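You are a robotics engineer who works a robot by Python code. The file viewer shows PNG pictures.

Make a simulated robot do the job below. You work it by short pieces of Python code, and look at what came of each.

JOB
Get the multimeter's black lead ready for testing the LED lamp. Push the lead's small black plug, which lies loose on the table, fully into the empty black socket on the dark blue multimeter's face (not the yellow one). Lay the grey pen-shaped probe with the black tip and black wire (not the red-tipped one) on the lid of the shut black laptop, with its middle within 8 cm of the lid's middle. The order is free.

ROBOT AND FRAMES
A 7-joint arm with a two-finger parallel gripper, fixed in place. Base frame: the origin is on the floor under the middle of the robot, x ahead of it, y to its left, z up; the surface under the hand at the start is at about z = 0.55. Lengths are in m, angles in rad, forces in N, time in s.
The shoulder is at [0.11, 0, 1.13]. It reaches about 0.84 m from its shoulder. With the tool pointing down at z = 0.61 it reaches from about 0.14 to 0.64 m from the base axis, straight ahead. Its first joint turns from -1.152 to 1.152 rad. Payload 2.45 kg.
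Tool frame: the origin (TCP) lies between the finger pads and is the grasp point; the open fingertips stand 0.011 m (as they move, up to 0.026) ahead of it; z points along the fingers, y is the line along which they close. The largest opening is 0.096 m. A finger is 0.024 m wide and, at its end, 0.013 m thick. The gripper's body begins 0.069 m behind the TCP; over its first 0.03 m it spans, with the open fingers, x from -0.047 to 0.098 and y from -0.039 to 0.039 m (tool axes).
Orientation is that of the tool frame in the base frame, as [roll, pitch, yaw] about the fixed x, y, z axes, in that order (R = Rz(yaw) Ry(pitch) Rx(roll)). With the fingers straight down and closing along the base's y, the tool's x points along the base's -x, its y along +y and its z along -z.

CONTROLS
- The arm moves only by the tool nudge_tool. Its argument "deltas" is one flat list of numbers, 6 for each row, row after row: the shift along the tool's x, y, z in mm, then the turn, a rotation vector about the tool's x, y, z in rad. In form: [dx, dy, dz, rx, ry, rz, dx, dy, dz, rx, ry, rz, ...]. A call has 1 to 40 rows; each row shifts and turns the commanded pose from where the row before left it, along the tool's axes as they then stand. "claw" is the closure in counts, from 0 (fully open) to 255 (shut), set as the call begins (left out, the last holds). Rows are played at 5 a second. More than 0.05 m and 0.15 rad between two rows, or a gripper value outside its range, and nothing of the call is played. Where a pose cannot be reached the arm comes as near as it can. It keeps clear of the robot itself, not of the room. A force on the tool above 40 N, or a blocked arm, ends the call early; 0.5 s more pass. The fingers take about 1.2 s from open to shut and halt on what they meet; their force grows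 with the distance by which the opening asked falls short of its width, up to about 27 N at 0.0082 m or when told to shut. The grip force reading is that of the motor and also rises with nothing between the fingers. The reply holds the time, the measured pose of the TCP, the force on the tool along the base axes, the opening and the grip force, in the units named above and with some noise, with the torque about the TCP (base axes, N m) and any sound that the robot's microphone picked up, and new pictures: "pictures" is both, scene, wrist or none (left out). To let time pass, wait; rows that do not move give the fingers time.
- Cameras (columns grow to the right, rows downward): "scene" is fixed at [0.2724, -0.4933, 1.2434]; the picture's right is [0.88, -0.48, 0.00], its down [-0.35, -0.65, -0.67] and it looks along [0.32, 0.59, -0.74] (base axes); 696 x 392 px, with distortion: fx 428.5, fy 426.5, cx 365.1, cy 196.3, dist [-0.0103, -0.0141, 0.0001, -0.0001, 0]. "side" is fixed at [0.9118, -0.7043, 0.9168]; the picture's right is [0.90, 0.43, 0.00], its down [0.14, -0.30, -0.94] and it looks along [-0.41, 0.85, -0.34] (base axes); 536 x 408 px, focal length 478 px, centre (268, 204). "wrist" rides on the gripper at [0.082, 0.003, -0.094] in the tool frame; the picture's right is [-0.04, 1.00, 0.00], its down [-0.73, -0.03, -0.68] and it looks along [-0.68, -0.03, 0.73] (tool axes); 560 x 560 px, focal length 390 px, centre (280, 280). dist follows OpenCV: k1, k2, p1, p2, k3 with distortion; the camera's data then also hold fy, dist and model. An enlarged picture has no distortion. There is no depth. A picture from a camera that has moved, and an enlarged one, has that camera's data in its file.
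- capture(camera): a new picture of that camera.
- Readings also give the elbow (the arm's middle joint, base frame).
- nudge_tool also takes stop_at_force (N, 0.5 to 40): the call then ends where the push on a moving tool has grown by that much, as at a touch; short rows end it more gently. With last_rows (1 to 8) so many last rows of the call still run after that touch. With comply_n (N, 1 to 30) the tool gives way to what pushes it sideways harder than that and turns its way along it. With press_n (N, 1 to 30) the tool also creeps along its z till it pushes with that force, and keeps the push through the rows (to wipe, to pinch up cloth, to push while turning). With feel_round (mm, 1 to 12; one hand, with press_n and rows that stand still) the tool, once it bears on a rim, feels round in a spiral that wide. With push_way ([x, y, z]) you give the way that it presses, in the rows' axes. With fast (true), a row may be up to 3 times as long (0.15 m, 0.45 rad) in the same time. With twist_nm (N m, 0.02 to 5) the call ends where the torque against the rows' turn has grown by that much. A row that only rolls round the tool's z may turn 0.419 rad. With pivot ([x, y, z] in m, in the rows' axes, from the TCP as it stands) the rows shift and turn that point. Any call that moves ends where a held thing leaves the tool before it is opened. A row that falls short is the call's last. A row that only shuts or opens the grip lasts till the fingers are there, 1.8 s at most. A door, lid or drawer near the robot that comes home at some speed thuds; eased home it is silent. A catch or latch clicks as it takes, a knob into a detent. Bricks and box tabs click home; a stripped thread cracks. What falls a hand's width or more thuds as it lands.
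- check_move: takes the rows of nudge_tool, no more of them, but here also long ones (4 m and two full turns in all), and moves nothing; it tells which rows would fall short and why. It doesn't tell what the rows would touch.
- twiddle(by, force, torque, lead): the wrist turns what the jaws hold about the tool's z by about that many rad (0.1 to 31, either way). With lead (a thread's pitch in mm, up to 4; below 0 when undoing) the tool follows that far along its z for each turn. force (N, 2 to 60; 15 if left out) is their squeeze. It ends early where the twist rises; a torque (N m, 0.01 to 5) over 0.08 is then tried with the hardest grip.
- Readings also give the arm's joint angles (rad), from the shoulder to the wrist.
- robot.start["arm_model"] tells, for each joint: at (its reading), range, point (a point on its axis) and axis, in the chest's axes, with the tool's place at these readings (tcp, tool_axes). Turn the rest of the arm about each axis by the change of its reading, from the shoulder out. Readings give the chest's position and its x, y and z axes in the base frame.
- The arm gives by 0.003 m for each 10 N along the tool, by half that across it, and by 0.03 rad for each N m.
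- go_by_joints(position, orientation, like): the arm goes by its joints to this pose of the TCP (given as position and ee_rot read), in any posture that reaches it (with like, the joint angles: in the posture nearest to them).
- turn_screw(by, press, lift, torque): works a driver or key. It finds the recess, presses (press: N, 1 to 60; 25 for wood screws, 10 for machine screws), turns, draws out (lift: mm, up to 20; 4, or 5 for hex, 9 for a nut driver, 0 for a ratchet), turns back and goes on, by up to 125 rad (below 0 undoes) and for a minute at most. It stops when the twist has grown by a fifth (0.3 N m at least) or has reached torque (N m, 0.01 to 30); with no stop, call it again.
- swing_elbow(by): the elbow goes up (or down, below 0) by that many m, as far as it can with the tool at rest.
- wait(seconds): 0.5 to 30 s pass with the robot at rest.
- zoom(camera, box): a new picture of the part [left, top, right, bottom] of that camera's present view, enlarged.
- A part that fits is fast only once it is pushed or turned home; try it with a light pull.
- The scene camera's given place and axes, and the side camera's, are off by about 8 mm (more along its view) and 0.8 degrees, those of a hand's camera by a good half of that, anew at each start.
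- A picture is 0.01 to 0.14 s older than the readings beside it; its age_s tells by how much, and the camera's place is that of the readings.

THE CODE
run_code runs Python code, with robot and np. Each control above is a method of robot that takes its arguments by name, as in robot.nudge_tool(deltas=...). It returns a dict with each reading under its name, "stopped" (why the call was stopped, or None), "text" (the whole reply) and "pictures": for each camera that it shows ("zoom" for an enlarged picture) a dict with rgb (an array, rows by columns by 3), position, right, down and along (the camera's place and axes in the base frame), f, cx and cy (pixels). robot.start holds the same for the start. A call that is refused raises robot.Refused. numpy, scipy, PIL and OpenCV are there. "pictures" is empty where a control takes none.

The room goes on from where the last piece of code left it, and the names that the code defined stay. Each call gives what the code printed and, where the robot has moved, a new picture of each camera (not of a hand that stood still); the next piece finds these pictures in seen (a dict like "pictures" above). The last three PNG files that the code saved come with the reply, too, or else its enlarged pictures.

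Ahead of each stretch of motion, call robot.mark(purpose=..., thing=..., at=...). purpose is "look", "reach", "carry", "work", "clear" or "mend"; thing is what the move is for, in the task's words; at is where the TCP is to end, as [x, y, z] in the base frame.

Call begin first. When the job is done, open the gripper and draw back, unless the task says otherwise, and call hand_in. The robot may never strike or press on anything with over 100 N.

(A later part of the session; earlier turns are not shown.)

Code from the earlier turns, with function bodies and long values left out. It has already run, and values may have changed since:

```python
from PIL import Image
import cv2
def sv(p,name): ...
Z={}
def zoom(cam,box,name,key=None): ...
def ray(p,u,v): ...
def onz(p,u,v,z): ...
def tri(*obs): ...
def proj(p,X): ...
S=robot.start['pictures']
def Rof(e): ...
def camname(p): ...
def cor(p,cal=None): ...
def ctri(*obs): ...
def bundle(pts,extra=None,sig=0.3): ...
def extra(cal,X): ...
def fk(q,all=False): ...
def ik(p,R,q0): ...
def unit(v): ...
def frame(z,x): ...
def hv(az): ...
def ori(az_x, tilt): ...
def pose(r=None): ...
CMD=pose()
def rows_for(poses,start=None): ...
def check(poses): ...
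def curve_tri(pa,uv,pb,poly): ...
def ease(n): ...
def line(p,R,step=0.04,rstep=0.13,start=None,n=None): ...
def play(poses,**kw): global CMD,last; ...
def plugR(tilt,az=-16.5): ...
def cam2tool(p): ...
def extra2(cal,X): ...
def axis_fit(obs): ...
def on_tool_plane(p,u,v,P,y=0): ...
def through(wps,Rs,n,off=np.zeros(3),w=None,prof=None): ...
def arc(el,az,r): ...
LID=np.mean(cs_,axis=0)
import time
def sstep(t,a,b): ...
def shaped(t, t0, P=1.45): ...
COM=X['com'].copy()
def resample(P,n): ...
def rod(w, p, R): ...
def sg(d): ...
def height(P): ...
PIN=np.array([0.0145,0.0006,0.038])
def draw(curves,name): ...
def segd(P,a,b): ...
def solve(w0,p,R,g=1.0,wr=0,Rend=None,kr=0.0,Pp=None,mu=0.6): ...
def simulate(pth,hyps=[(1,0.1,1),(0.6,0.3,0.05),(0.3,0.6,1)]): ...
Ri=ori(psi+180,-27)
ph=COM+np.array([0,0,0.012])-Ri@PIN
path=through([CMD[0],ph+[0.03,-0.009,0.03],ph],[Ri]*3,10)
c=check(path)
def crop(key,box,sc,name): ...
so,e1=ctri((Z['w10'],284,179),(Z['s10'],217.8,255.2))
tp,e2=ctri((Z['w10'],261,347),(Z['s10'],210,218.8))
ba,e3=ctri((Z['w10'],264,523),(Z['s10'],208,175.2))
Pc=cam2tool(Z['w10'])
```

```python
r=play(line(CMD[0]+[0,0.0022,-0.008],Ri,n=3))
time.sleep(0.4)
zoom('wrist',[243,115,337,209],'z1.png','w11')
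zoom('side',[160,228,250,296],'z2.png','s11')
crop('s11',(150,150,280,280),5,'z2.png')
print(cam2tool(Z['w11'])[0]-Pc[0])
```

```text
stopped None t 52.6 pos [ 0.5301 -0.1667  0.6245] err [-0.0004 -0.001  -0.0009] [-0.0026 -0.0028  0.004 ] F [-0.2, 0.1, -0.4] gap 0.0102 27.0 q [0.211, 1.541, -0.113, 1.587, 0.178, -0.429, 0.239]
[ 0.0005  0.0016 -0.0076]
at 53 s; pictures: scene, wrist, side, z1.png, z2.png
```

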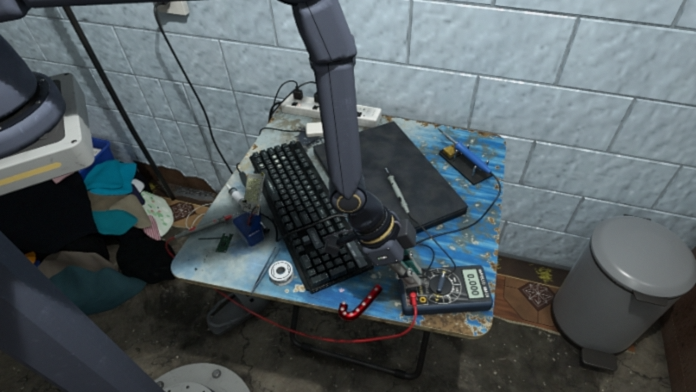

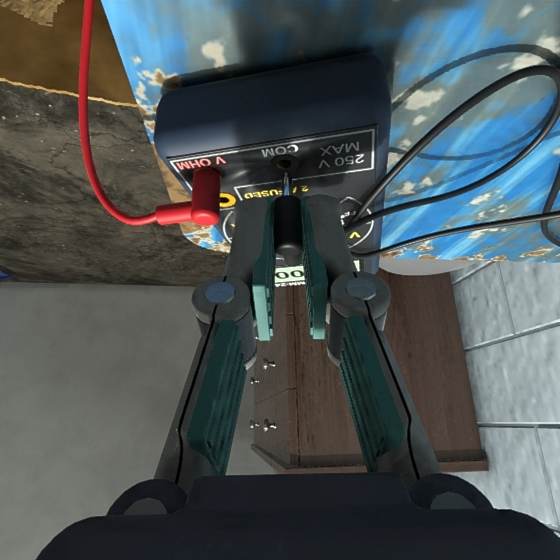

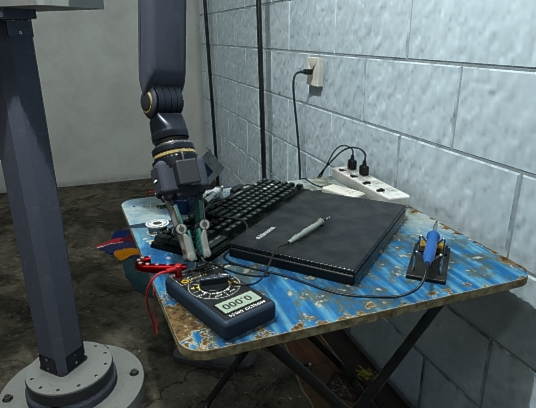

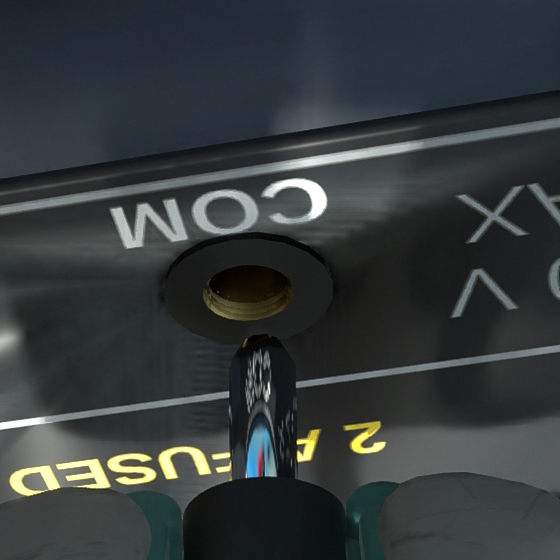

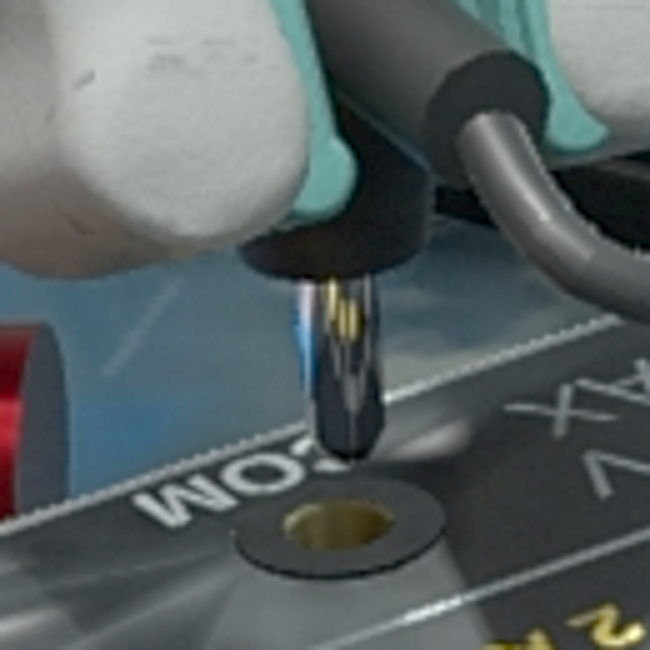

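```python
so,e1=ctri((Z['w11'],248.5,292),(Z['s11'],217.8,255.2))
tp,e2=ctri((Z['w11'],261,347),(Z['s11'],150+346/5,150+452/5))
off=so-tp; print(so,e1,tp,e2,off)
if np.linalg.norm(off[:2])<0.0015:
    base=CMD[0]+[off[0],off[1],0]
    robot.mark(purpose='work',thing='small black plug, into the black socket',at=[float(v) for v in base+[0,0,off[2]-0.012]])
    path=[(base+[0,0,-dz],Ri) for dz in [0.0008,0.002,0.0035,0.005,0.007,0.009,0.0105]]
    r=play(path,stop_at_force=12); print(r['text'])
    zoom('wrist',[243,125,337,219],'z1.png','w12')
    zoom('side',[160,228,250,296],'z2.png','s12')
    crop('s12',(150,150,280,280),5,'z2.png')
    print(cam2tool(Z['w12'])[0]-cam2tool(Z['w11'])[0])
```

```text
[ 0.5339 -0.1691  0.5805] [0.0, 0.0] [ 0.5343 -0.1686  0.5844] [0.0, 0.0] [-0.0004 -0.0005 -0.004 ]
stopped None t 54.2 pos [ 0.5307 -0.1662  0.6161] err [ 0.0005 -0.      0.0012] [-0.0014 -0.0011  0.004 ] F [-1.0, 0.3, 4.1] gap 0.0102 27.1 q [0.213, 1.564, -0.113, 1.562, 0.178, -0.426, 0.239]
time_s: 54.2
position: [0.5307, -0.1662, 0.6161]
ee_rot: [-3.141, 0.473, 2.535]
contact_force: [-1.0, 0.3, 4.1]
wrist_torque: [0.0, 0.01, -0.02]
finger_gap: 0.0102
grasp_force: 27.1
joint angles: [0.213, 1.564, -0.113, 1.562, 0.178, -0.426, 0.239]
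elbow: [0.4229, -0.0706, 1.1026]
joints allow a turn about the tool's z of: [4.363, -5.061]
chest position: [0.1099, -0.0001, 1.1297]
chest axes: [[1.0, 0.0, 0.0001], [0.0, 1.0, 0.0], [-0.0001, 0.0, 1.0]]
[-0.0003  0.0005 -0.0081]
at 54 s; pictures: scene, wrist, side, z1.png, z2.png
```

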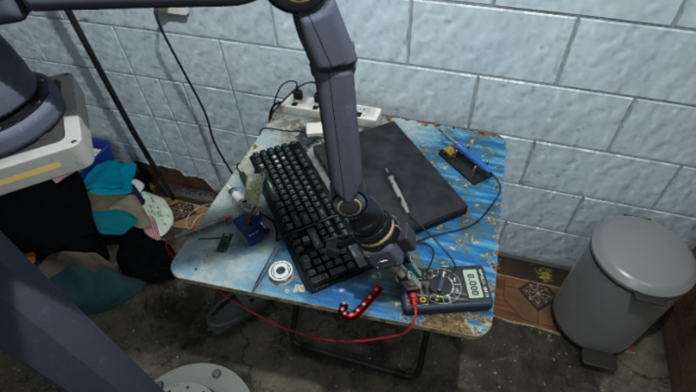

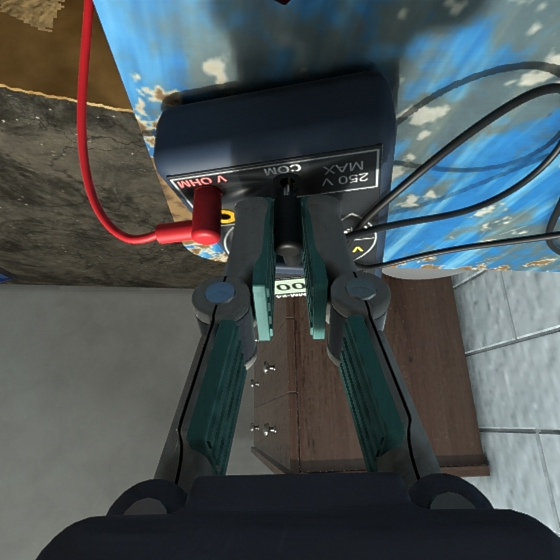

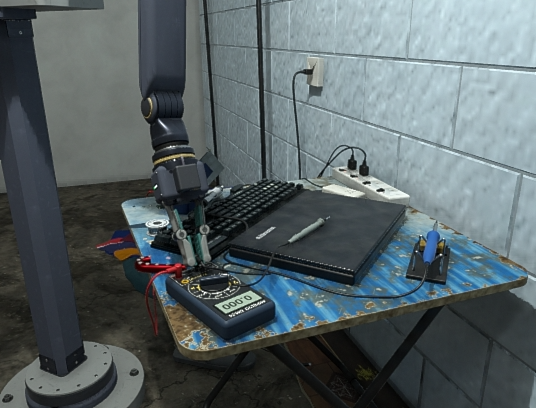

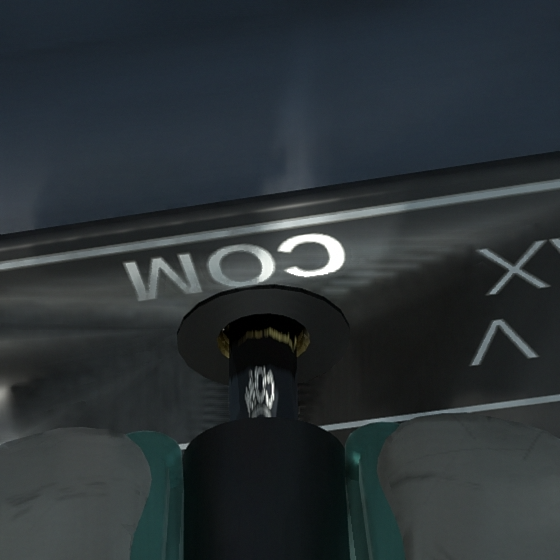

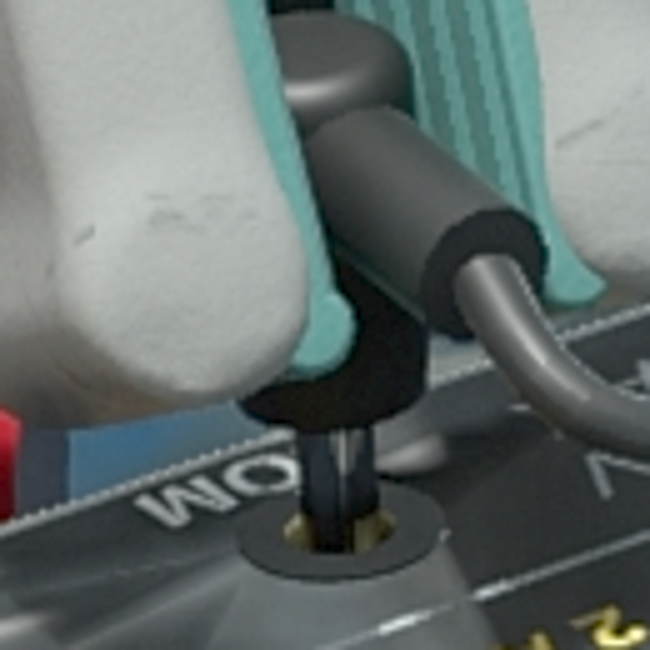

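```python
b2=CMD[0].copy()
path=[(b2+[0,0,-dz],Ri) for dz in [0.002,0.004,0.006,0.0075,0.009,0.010,0.011]]
r=play(path,stop_at_force=14); print(r['text'])
zoom('wrist',[243,135,337,229],'z1.png','w13')
zoom('side',[160,228,250,296],'z2.png','s13')
crop('s13',(150,150,280,280),5,'z3.png')
print(cam2tool(Z['w13'])[0]-cam2tool(Z['w11'])[0])
```

```text
stopped None t 55.8 pos [ 0.5311 -0.1672  0.6077] err [ 0.0009 -0.001   0.0038] [-0.0052 -0.0034  0.0041] F [-3.3, 0.8, 13.9] gap 0.0102 27.0 q [0.211, 1.592, -0.115, 1.534, 0.183, -0.428, 0.239]
time_s: 55.8
position: [0.5311, -0.1672, 0.6077]
ee_rot: [-3.139, 0.477, 2.536]
contact_force: [-3.3, 0.8, 13.9]
wrist_torque: [0.01, 0.04, 0.0]
finger_gap: 0.0102
grasp_force: 27.0
joint angles: [0.211, 1.592, -0.115, 1.534, 0.183, -0.428, 0.239]
elbow: [0.4239, -0.0688, 1.0949]
joints allow a turn about the tool's z of: [4.363, -5.061]
chest position: [0.1098, 0.0, 1.1297]
chest axes: [[1.0, 0.0, 0.0002], [0.0, 1.0, -0.0001], [-0.0002, 0.0001, 1.0]]
heard: snap
[ 0.0007 -0.0011 -0.0157]
at 56 s; pictures: scene, wrist, side, z1.png, z2.png, z3.png
```

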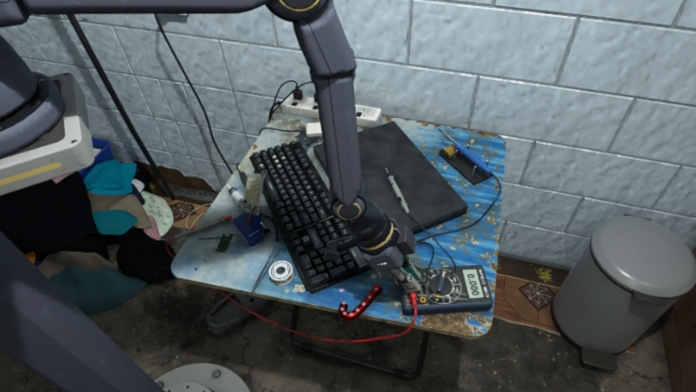

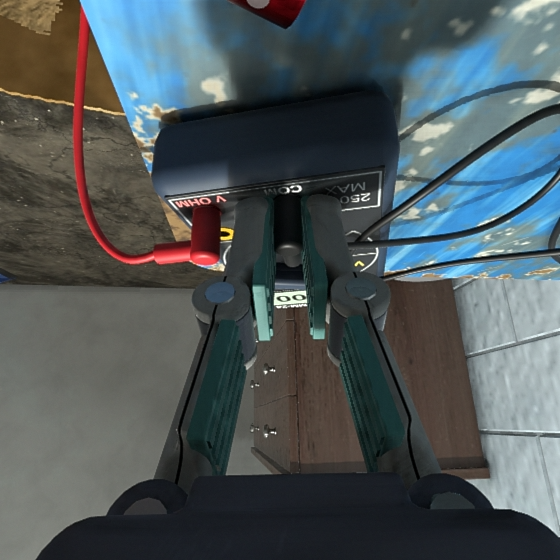

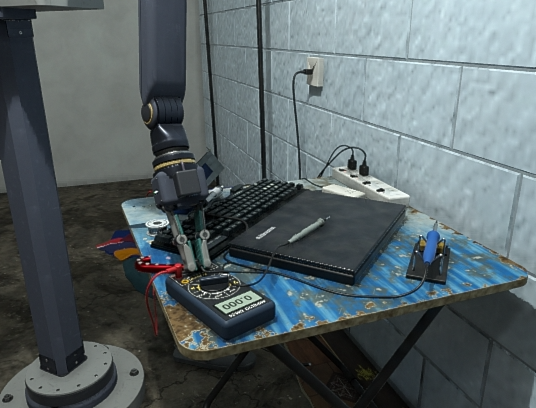

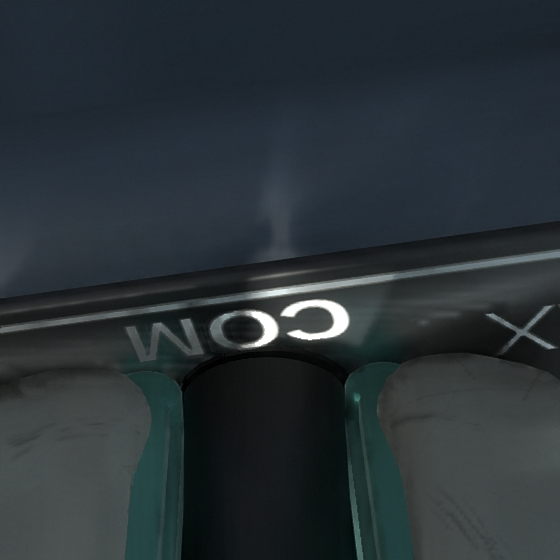

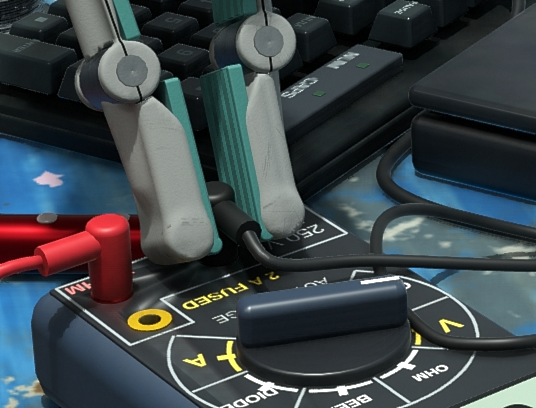

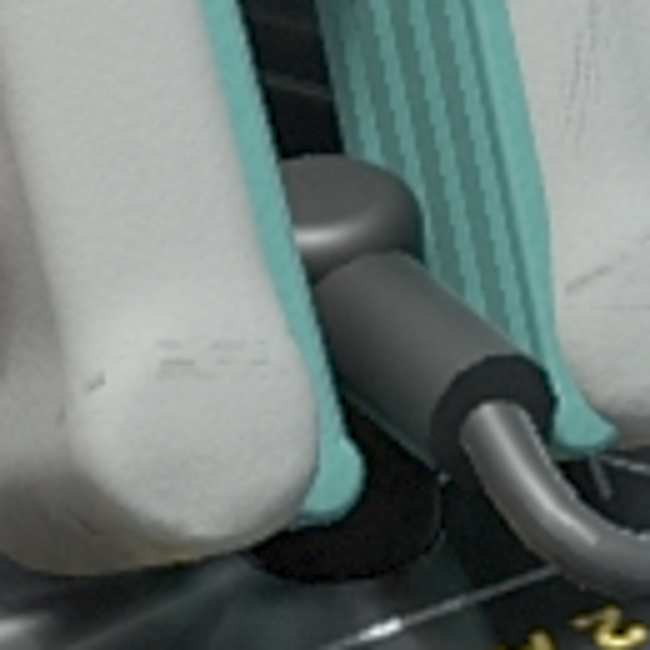

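```python
b3=CMD[0].copy()
path=[(b3+[0,0,dz],Ri) for dz in [0.002,0.004,0.0052,0.0052,0.0052]]
r=play(path); print(r['text'])
zoom('wrist',[243,135,337,229],'z1.png','w14')
zoom('side',[160,228,250,296],'z2.png','s14')
crop('s14',(150,150,280,280),5,'z3.png')
print(cam2tool(Z['w14'])[0]-cam2tool(Z['w11'])[0])
```

```text
stopped None t 57.0 pos [ 0.5311 -0.1672  0.608 ] err [ 0.0009 -0.001  -0.0011] [-0.0017 -0.0034  0.0055] F [0.4, -0.5, -0.4] gap 0.0102 27.7 q [0.211, 1.59, -0.113, 1.536, 0.183, -0.426, 0.239]
time_s: 57.0
position: [0.5311, -0.1672, 0.608]
ee_rot: [3.141, 0.475, 2.536]
contact_force: [0.4, -0.5, -0.4]
mean force: [-0.14, -0.16, 0.79]
wrist_torque: [-0.06, -0.01, 0.03]
finger_gap: 0.0102
grasp_force: 27.7
joint angles: [0.211, 1.59, -0.113, 1.536, 0.183, -0.426, 0.239]
elbow: [0.4234, -0.0711, 1.0976]
joints allow a turn about the tool's z of: [4.363, -5.061]
chest position: [0.11, -0.0001, 1.1297]
chest axes: [[1.0, 0.0, 0.0], [0.0, 1.0, 0.0], [0.0, 0.0, 1.0]]
[ 0.0007 -0.0012 -0.0153]
at 57 s; pictures: scene, wrist, side, z1.png, z2.png, z3.png
```

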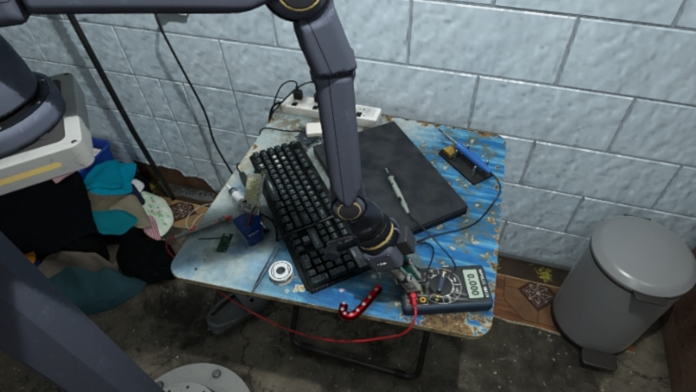

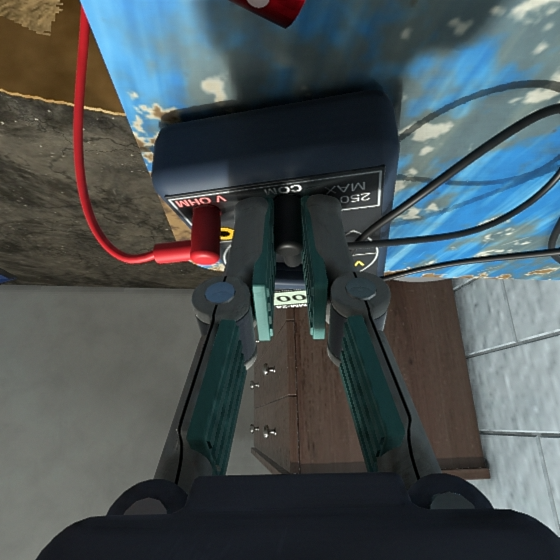

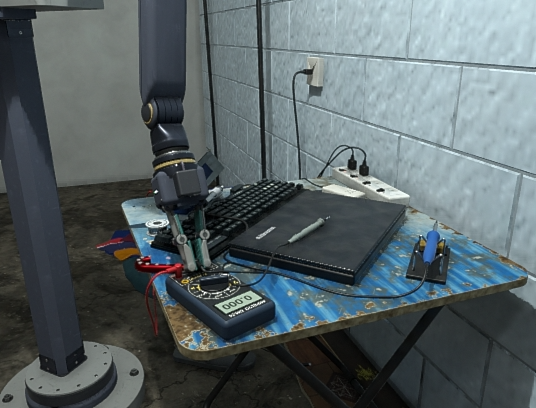

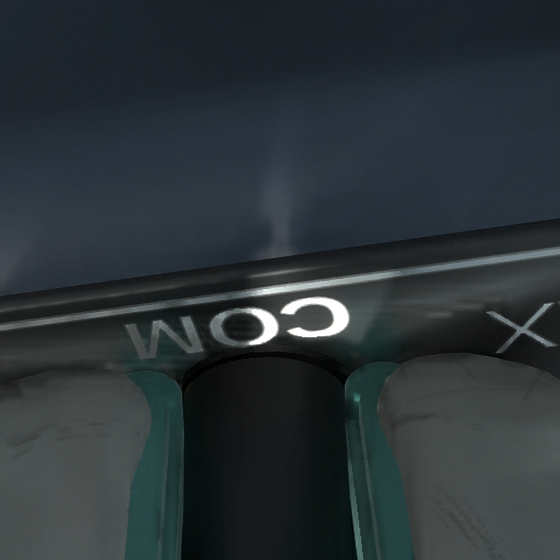

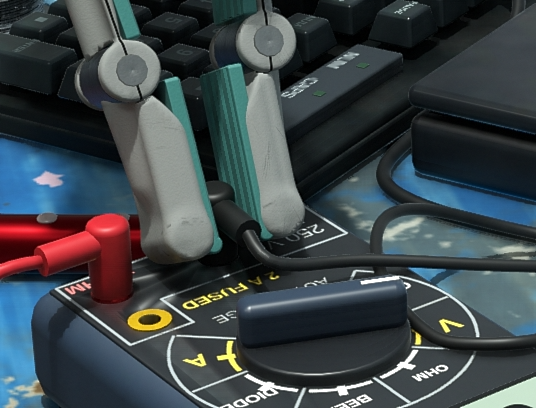

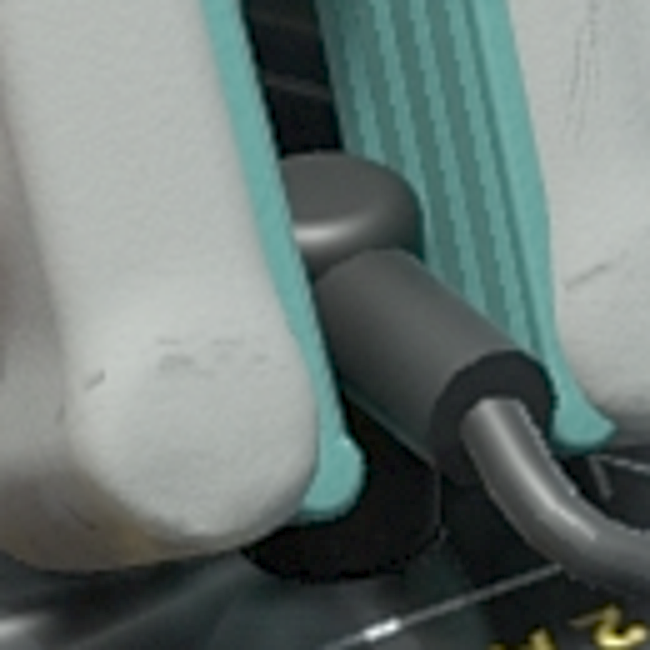

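```python
path=[(b3+[0,0,0.0060],Ri)]*4
r=play(path); print([l for l in r['text'].split('\n') if 'force' in l or 'heard' in l])
zoom('wrist',[243,135,337,229],'z1.png','w15')
zoom('side',[160,228,250,296],'z2.png','s15')
crop('s15',(150,150,280,280),5,'z2.png')
print(cam2tool(Z['w15'])[0]-cam2tool(Z['w11'])[0])
```

```text
stopped None t 57.9 pos [ 0.5307 -0.1667  0.6097] err [ 0.0005 -0.0005 -0.0002] [-0.0017 -0.0034  0.0035] F [0.0, -0.3, -2.1] gap 0.0102 26.6 q [0.213, 1.588, -0.113, 1.536, 0.182, -0.424, 0.239]
['contact_force: [0.0, -0.3, -2.1]', 'mean force: [0.17, -0.06, -2.08]', 'grasp_force: 26.6']
[-0.0001 -0.0005 -0.0149]
at 58 s; pictures: scene, wrist, side, z1.png, z2.png
```

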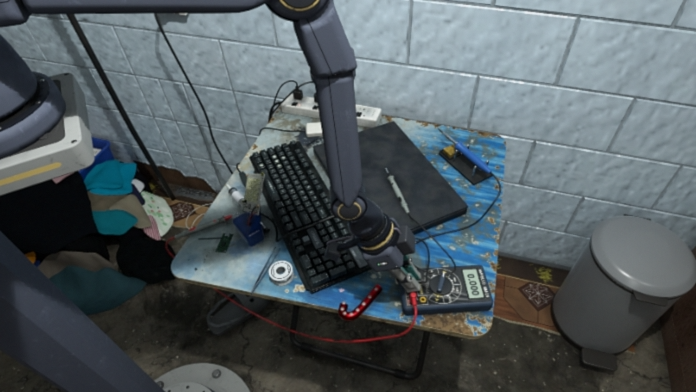

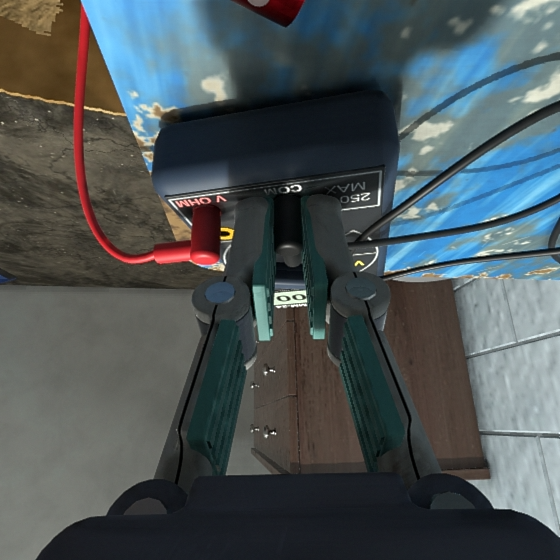

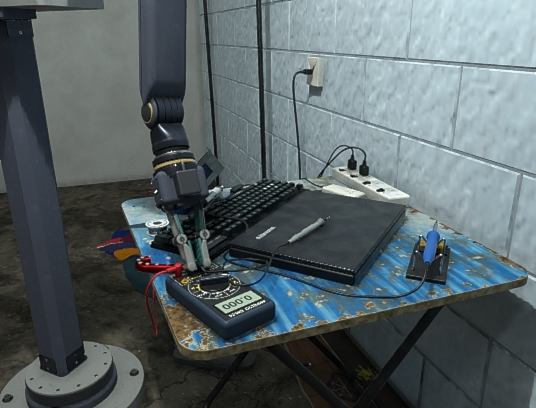

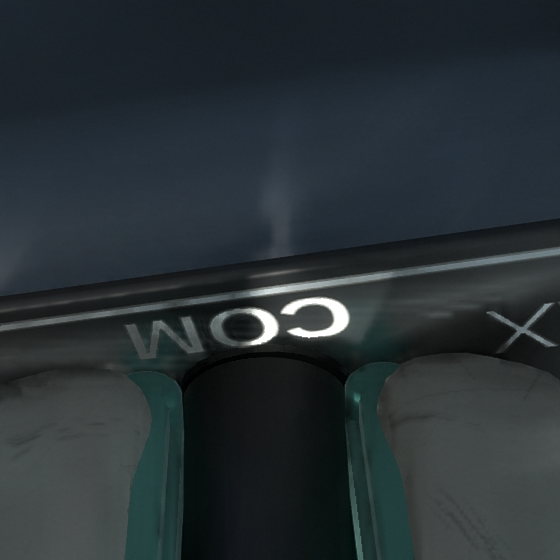

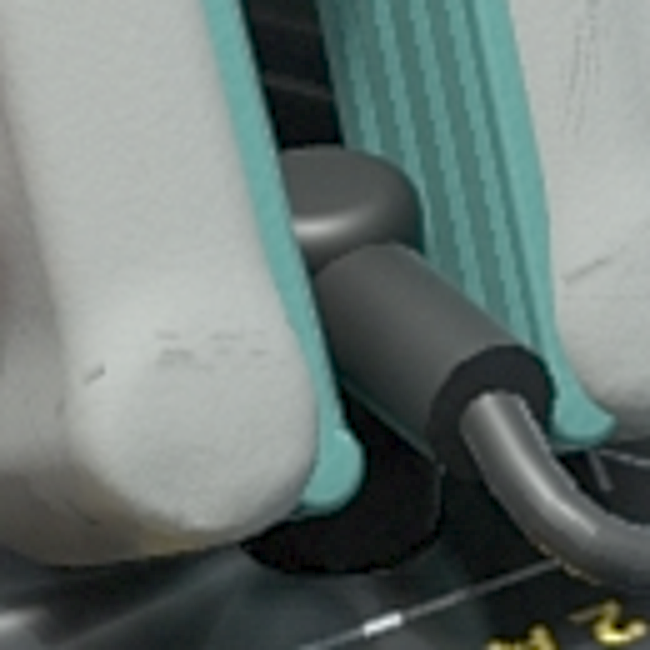

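```python
end=b3+np.array([-0.065,0.0,0.165])
robot.mark(purpose='clear',thing='small black plug',at=[float(v) for v in end])
r=play([(b3+[0,0,0.0055],Ri)]*4,claw=213)
if r['finger_gap']>0.0135:
    Re=ori(150,-12)
    path=through([CMD[0],CMD[0]-0.02*Ri[:,2]+[0,0,0.02],end],[Ri,Ri,Re],11)
    k=4; print(path[k-1][0]-CMD[0])
    r=play(path[:k]); r=play(path[k:],claw=0)
    zoom('side',[160,245,250,313],'z1.png','s16')
    zoom('scene',[270,110,540,330],'z2.png','c16')
    zoom('side',[190,170,420,345],'z3.png','s16b')
```

```text
stopped None t 59.3 pos [ 0.5307 -0.1667  0.6097] err [ 0.0005 -0.0005  0.0003] [-0.0006 -0.0017  0.0055] F [-0.1, -0.3, 0.4] gap 0.0154 0.0 q [0.213, 1.588, -0.113, 1.536, 0.182, -0.424, 0.239]
[-0.011   0.0062  0.0504]
stopped None t 60.6 pos [ 0.5191 -0.1624  0.6575] err [-0.0001 -0.0024 -0.0023] [-0.0034 -0.006   0.0025] F [0.1, -0.6, 0.6] gap 0.0154 0.1 q [0.208, 1.433, -0.108, 1.737, 0.168, -0.469, 0.243]
stopped None t 62.3 pos [ 0.4665 -0.1689  0.7693] err [ 0.0013 -0.0027  0.0004] [-0.0023  0.003   0.0043] F [0.1, 0.6, 0.3] gap 0.0961 0.0 q [0.4, 1.023, -0.035, 2.011, -0.058, -0.098, 0.161]
at 62 s; pictures: scene, wrist, side, z1.png, z2.png, z3.png
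```

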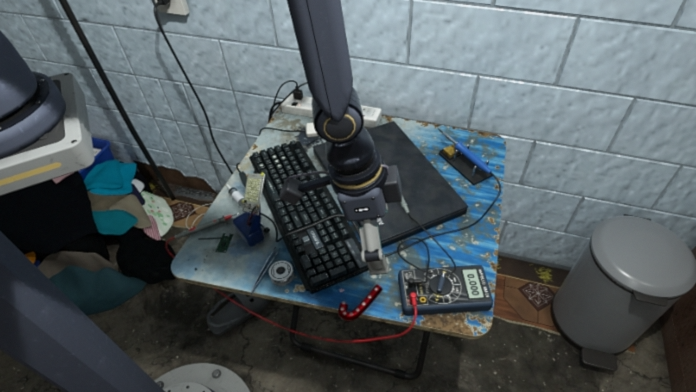

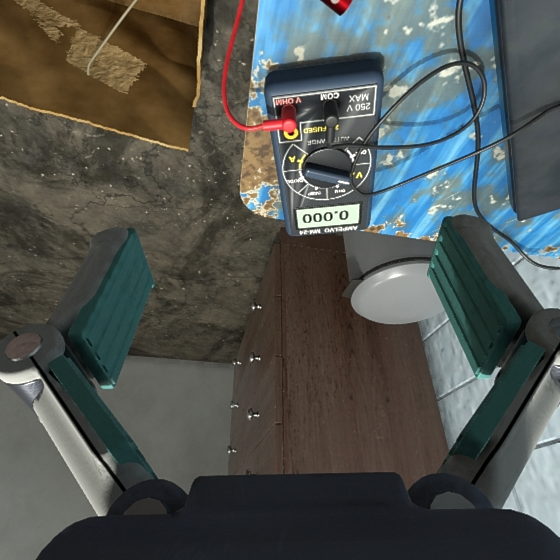

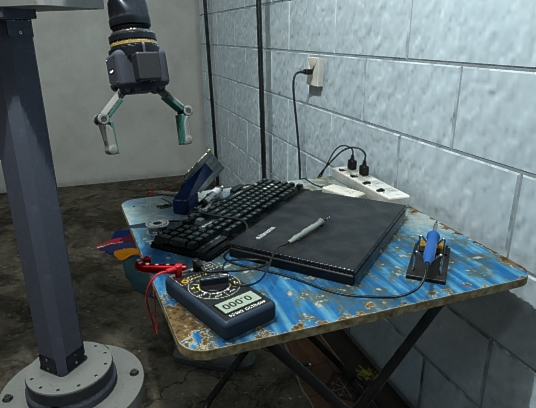

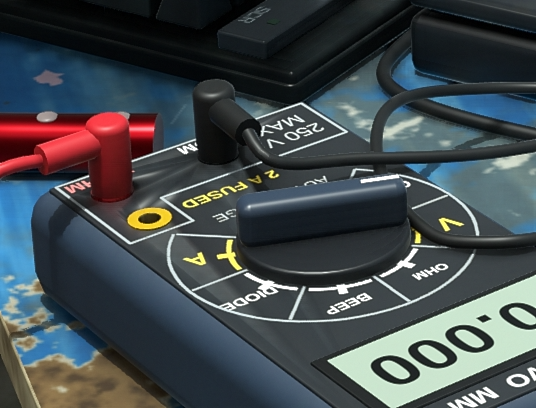

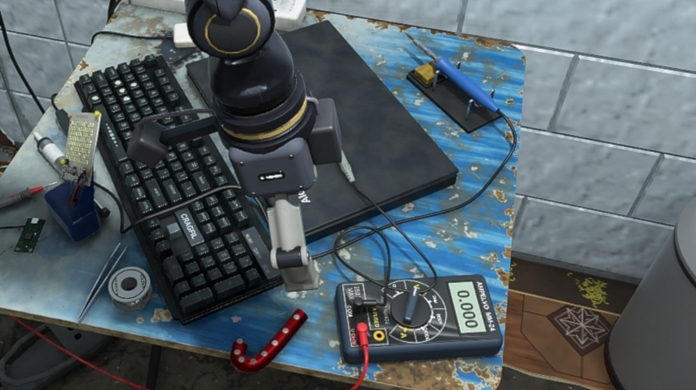

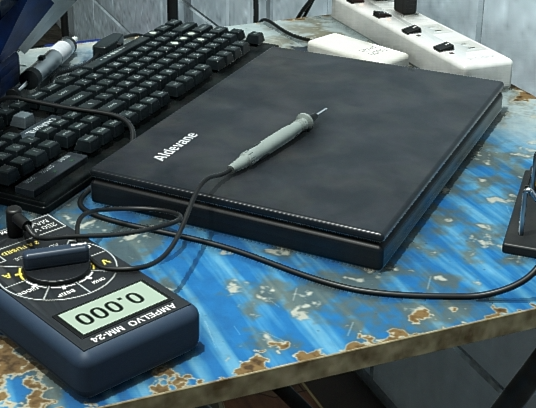

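```python
a,e=ctri((Z['s16b'],232,168),(Z['c16'],351,180)); print('rear',a,e)
b=onz(cor(Z['s16b']),327,109,0.5874); print('tip',b,np.linalg.norm(a-b))
for f_ in (0.5,0.4): m=a+(b-a)*f_; print(f_,m,np.linalg.norm((m-LID)[:2]))
print('plug top',ctri((Z['s16'],213,88),(seen['wrist'],332,121)),ctri((Z['s16'],107,121),(seen['wrist'],289,124)))
r=robot.wait(seconds=2.0)
zoom('side',[190,170,420,345],'z1.png','s17')
for cam,n in (('scene','z2.png'),('side','z3.png')):
    now=robot.capture(camera=cam)['pictures'][cam]['rgb'].astype(float)
    Image.fromarray(np.clip(128+2*(now-S[cam]['rgb'].astype(float)),0,255).astype(np.uint8)).save(n)
```

```text
rear [ 0.6208 -0.0221  0.5832] [0.0002, 0.0002]
tip [0.6482 0.1062 0.5874] 0.13120798332075595
0.5 [0.6345 0.042  0.5853] 0.05736615735551046
0.4 [0.6318 0.0292 0.5849] 0.07039652377740094
plug top (array([ 0.5343, -0.1696,  0.5991]), [0.0002, 0.0002]) (array([ 0.5209, -0.1956,  0.599 ]), [0.0002, 0.0002])
at 64 s; pictures: scene, wrist, side, z1.png, z2.png, z3.png
```

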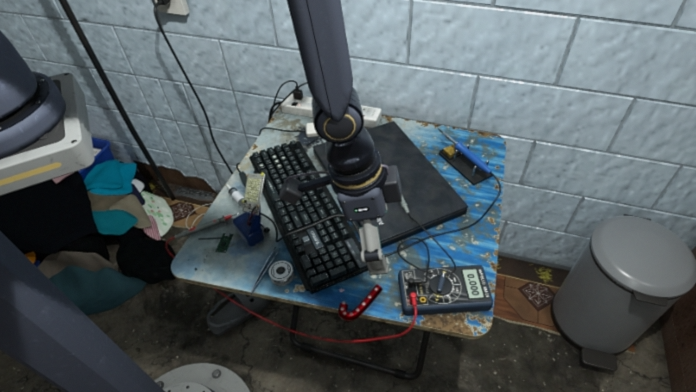

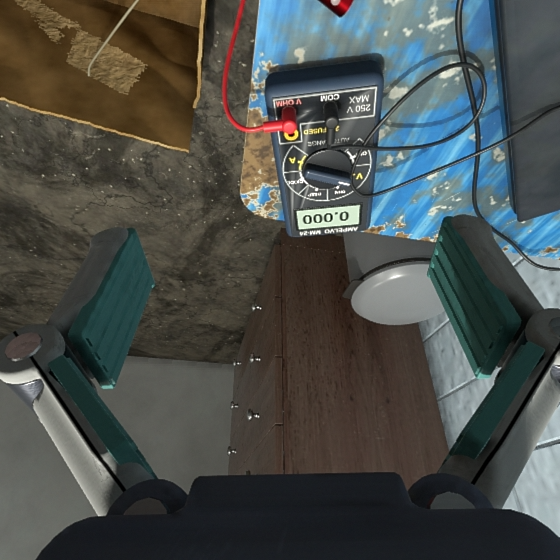

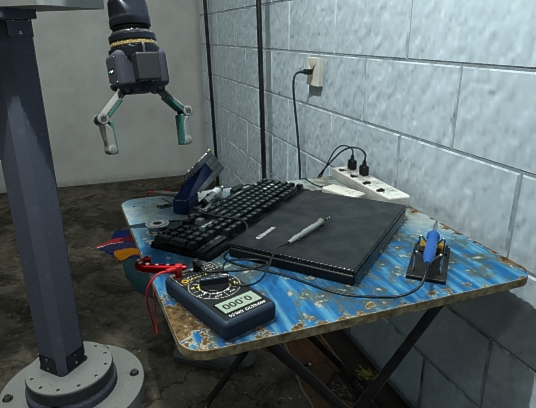

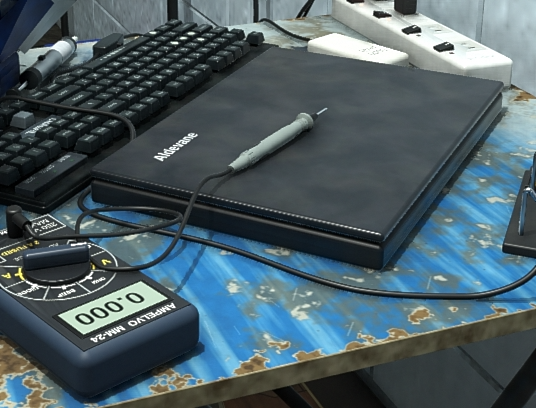

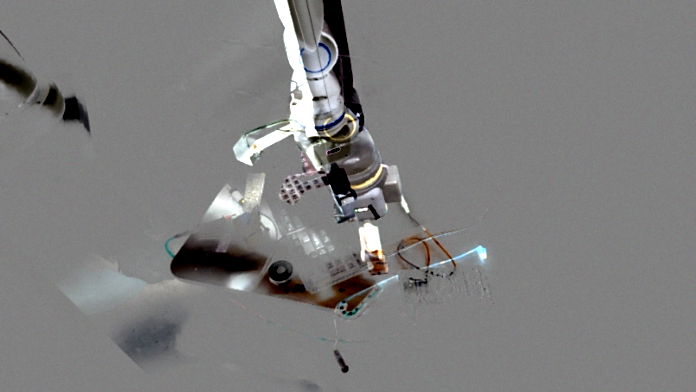

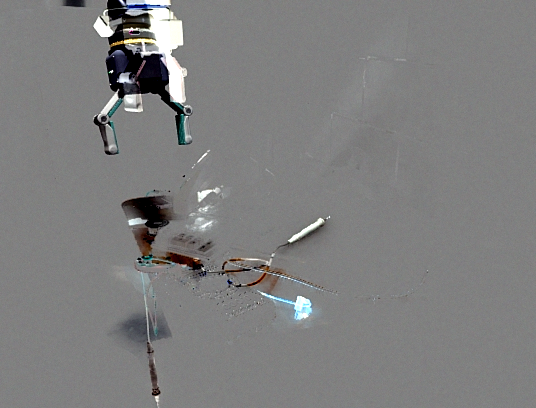

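```python
p=zoom('scene',[290,275,420,385],'z1.png','c18')
Image.fromarray(np.vstack([Z['sc_probe']['rgb'][:200],p['rgb'][:200]]).astype(np.uint8)).save('z1.png')
A=Z['sc_probe']['rgb'].astype(np.uint8); B=p['rgb'].astype(np.uint8)
for u,v,z in [(422,50,0.5657),(377,101,0.5657),(333,136,0.5657),(586,87,0.581)]:
    m=cv2.matchTemplate(B[v-24:v+25,u-24:u+25],A[v-10:v+11,u-10:u+11],cv2.TM_CCOEFF_NORMED); _,q,_,l=cv2.minMaxLoc(m)
    print(round(q,2),onz(cor(p),u+l[0]-14,v+l[1]-14,z)-onz(cor(p),u,v,z))
```

```text
0.95 [-0.0005  0.0002  0.    ]
0.97 [ 0.0002 -0.0007 -0.    ]
0.87 [ 0.0004 -0.0014  0.    ]
0.99 [0. 0. 0.]
at 64 s; pictures: z1.png
```

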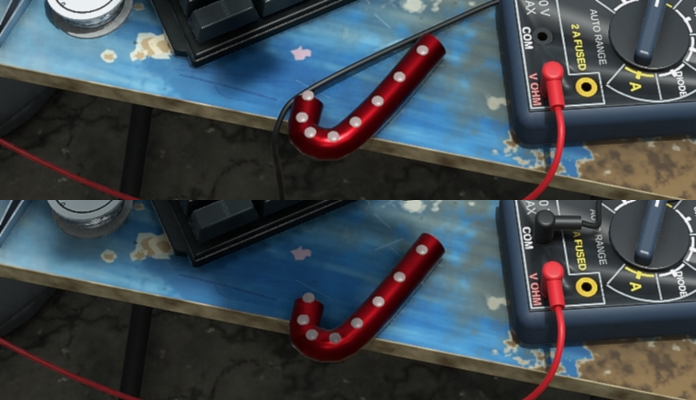

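Request:
hand_in()

```text
Handed in.
```

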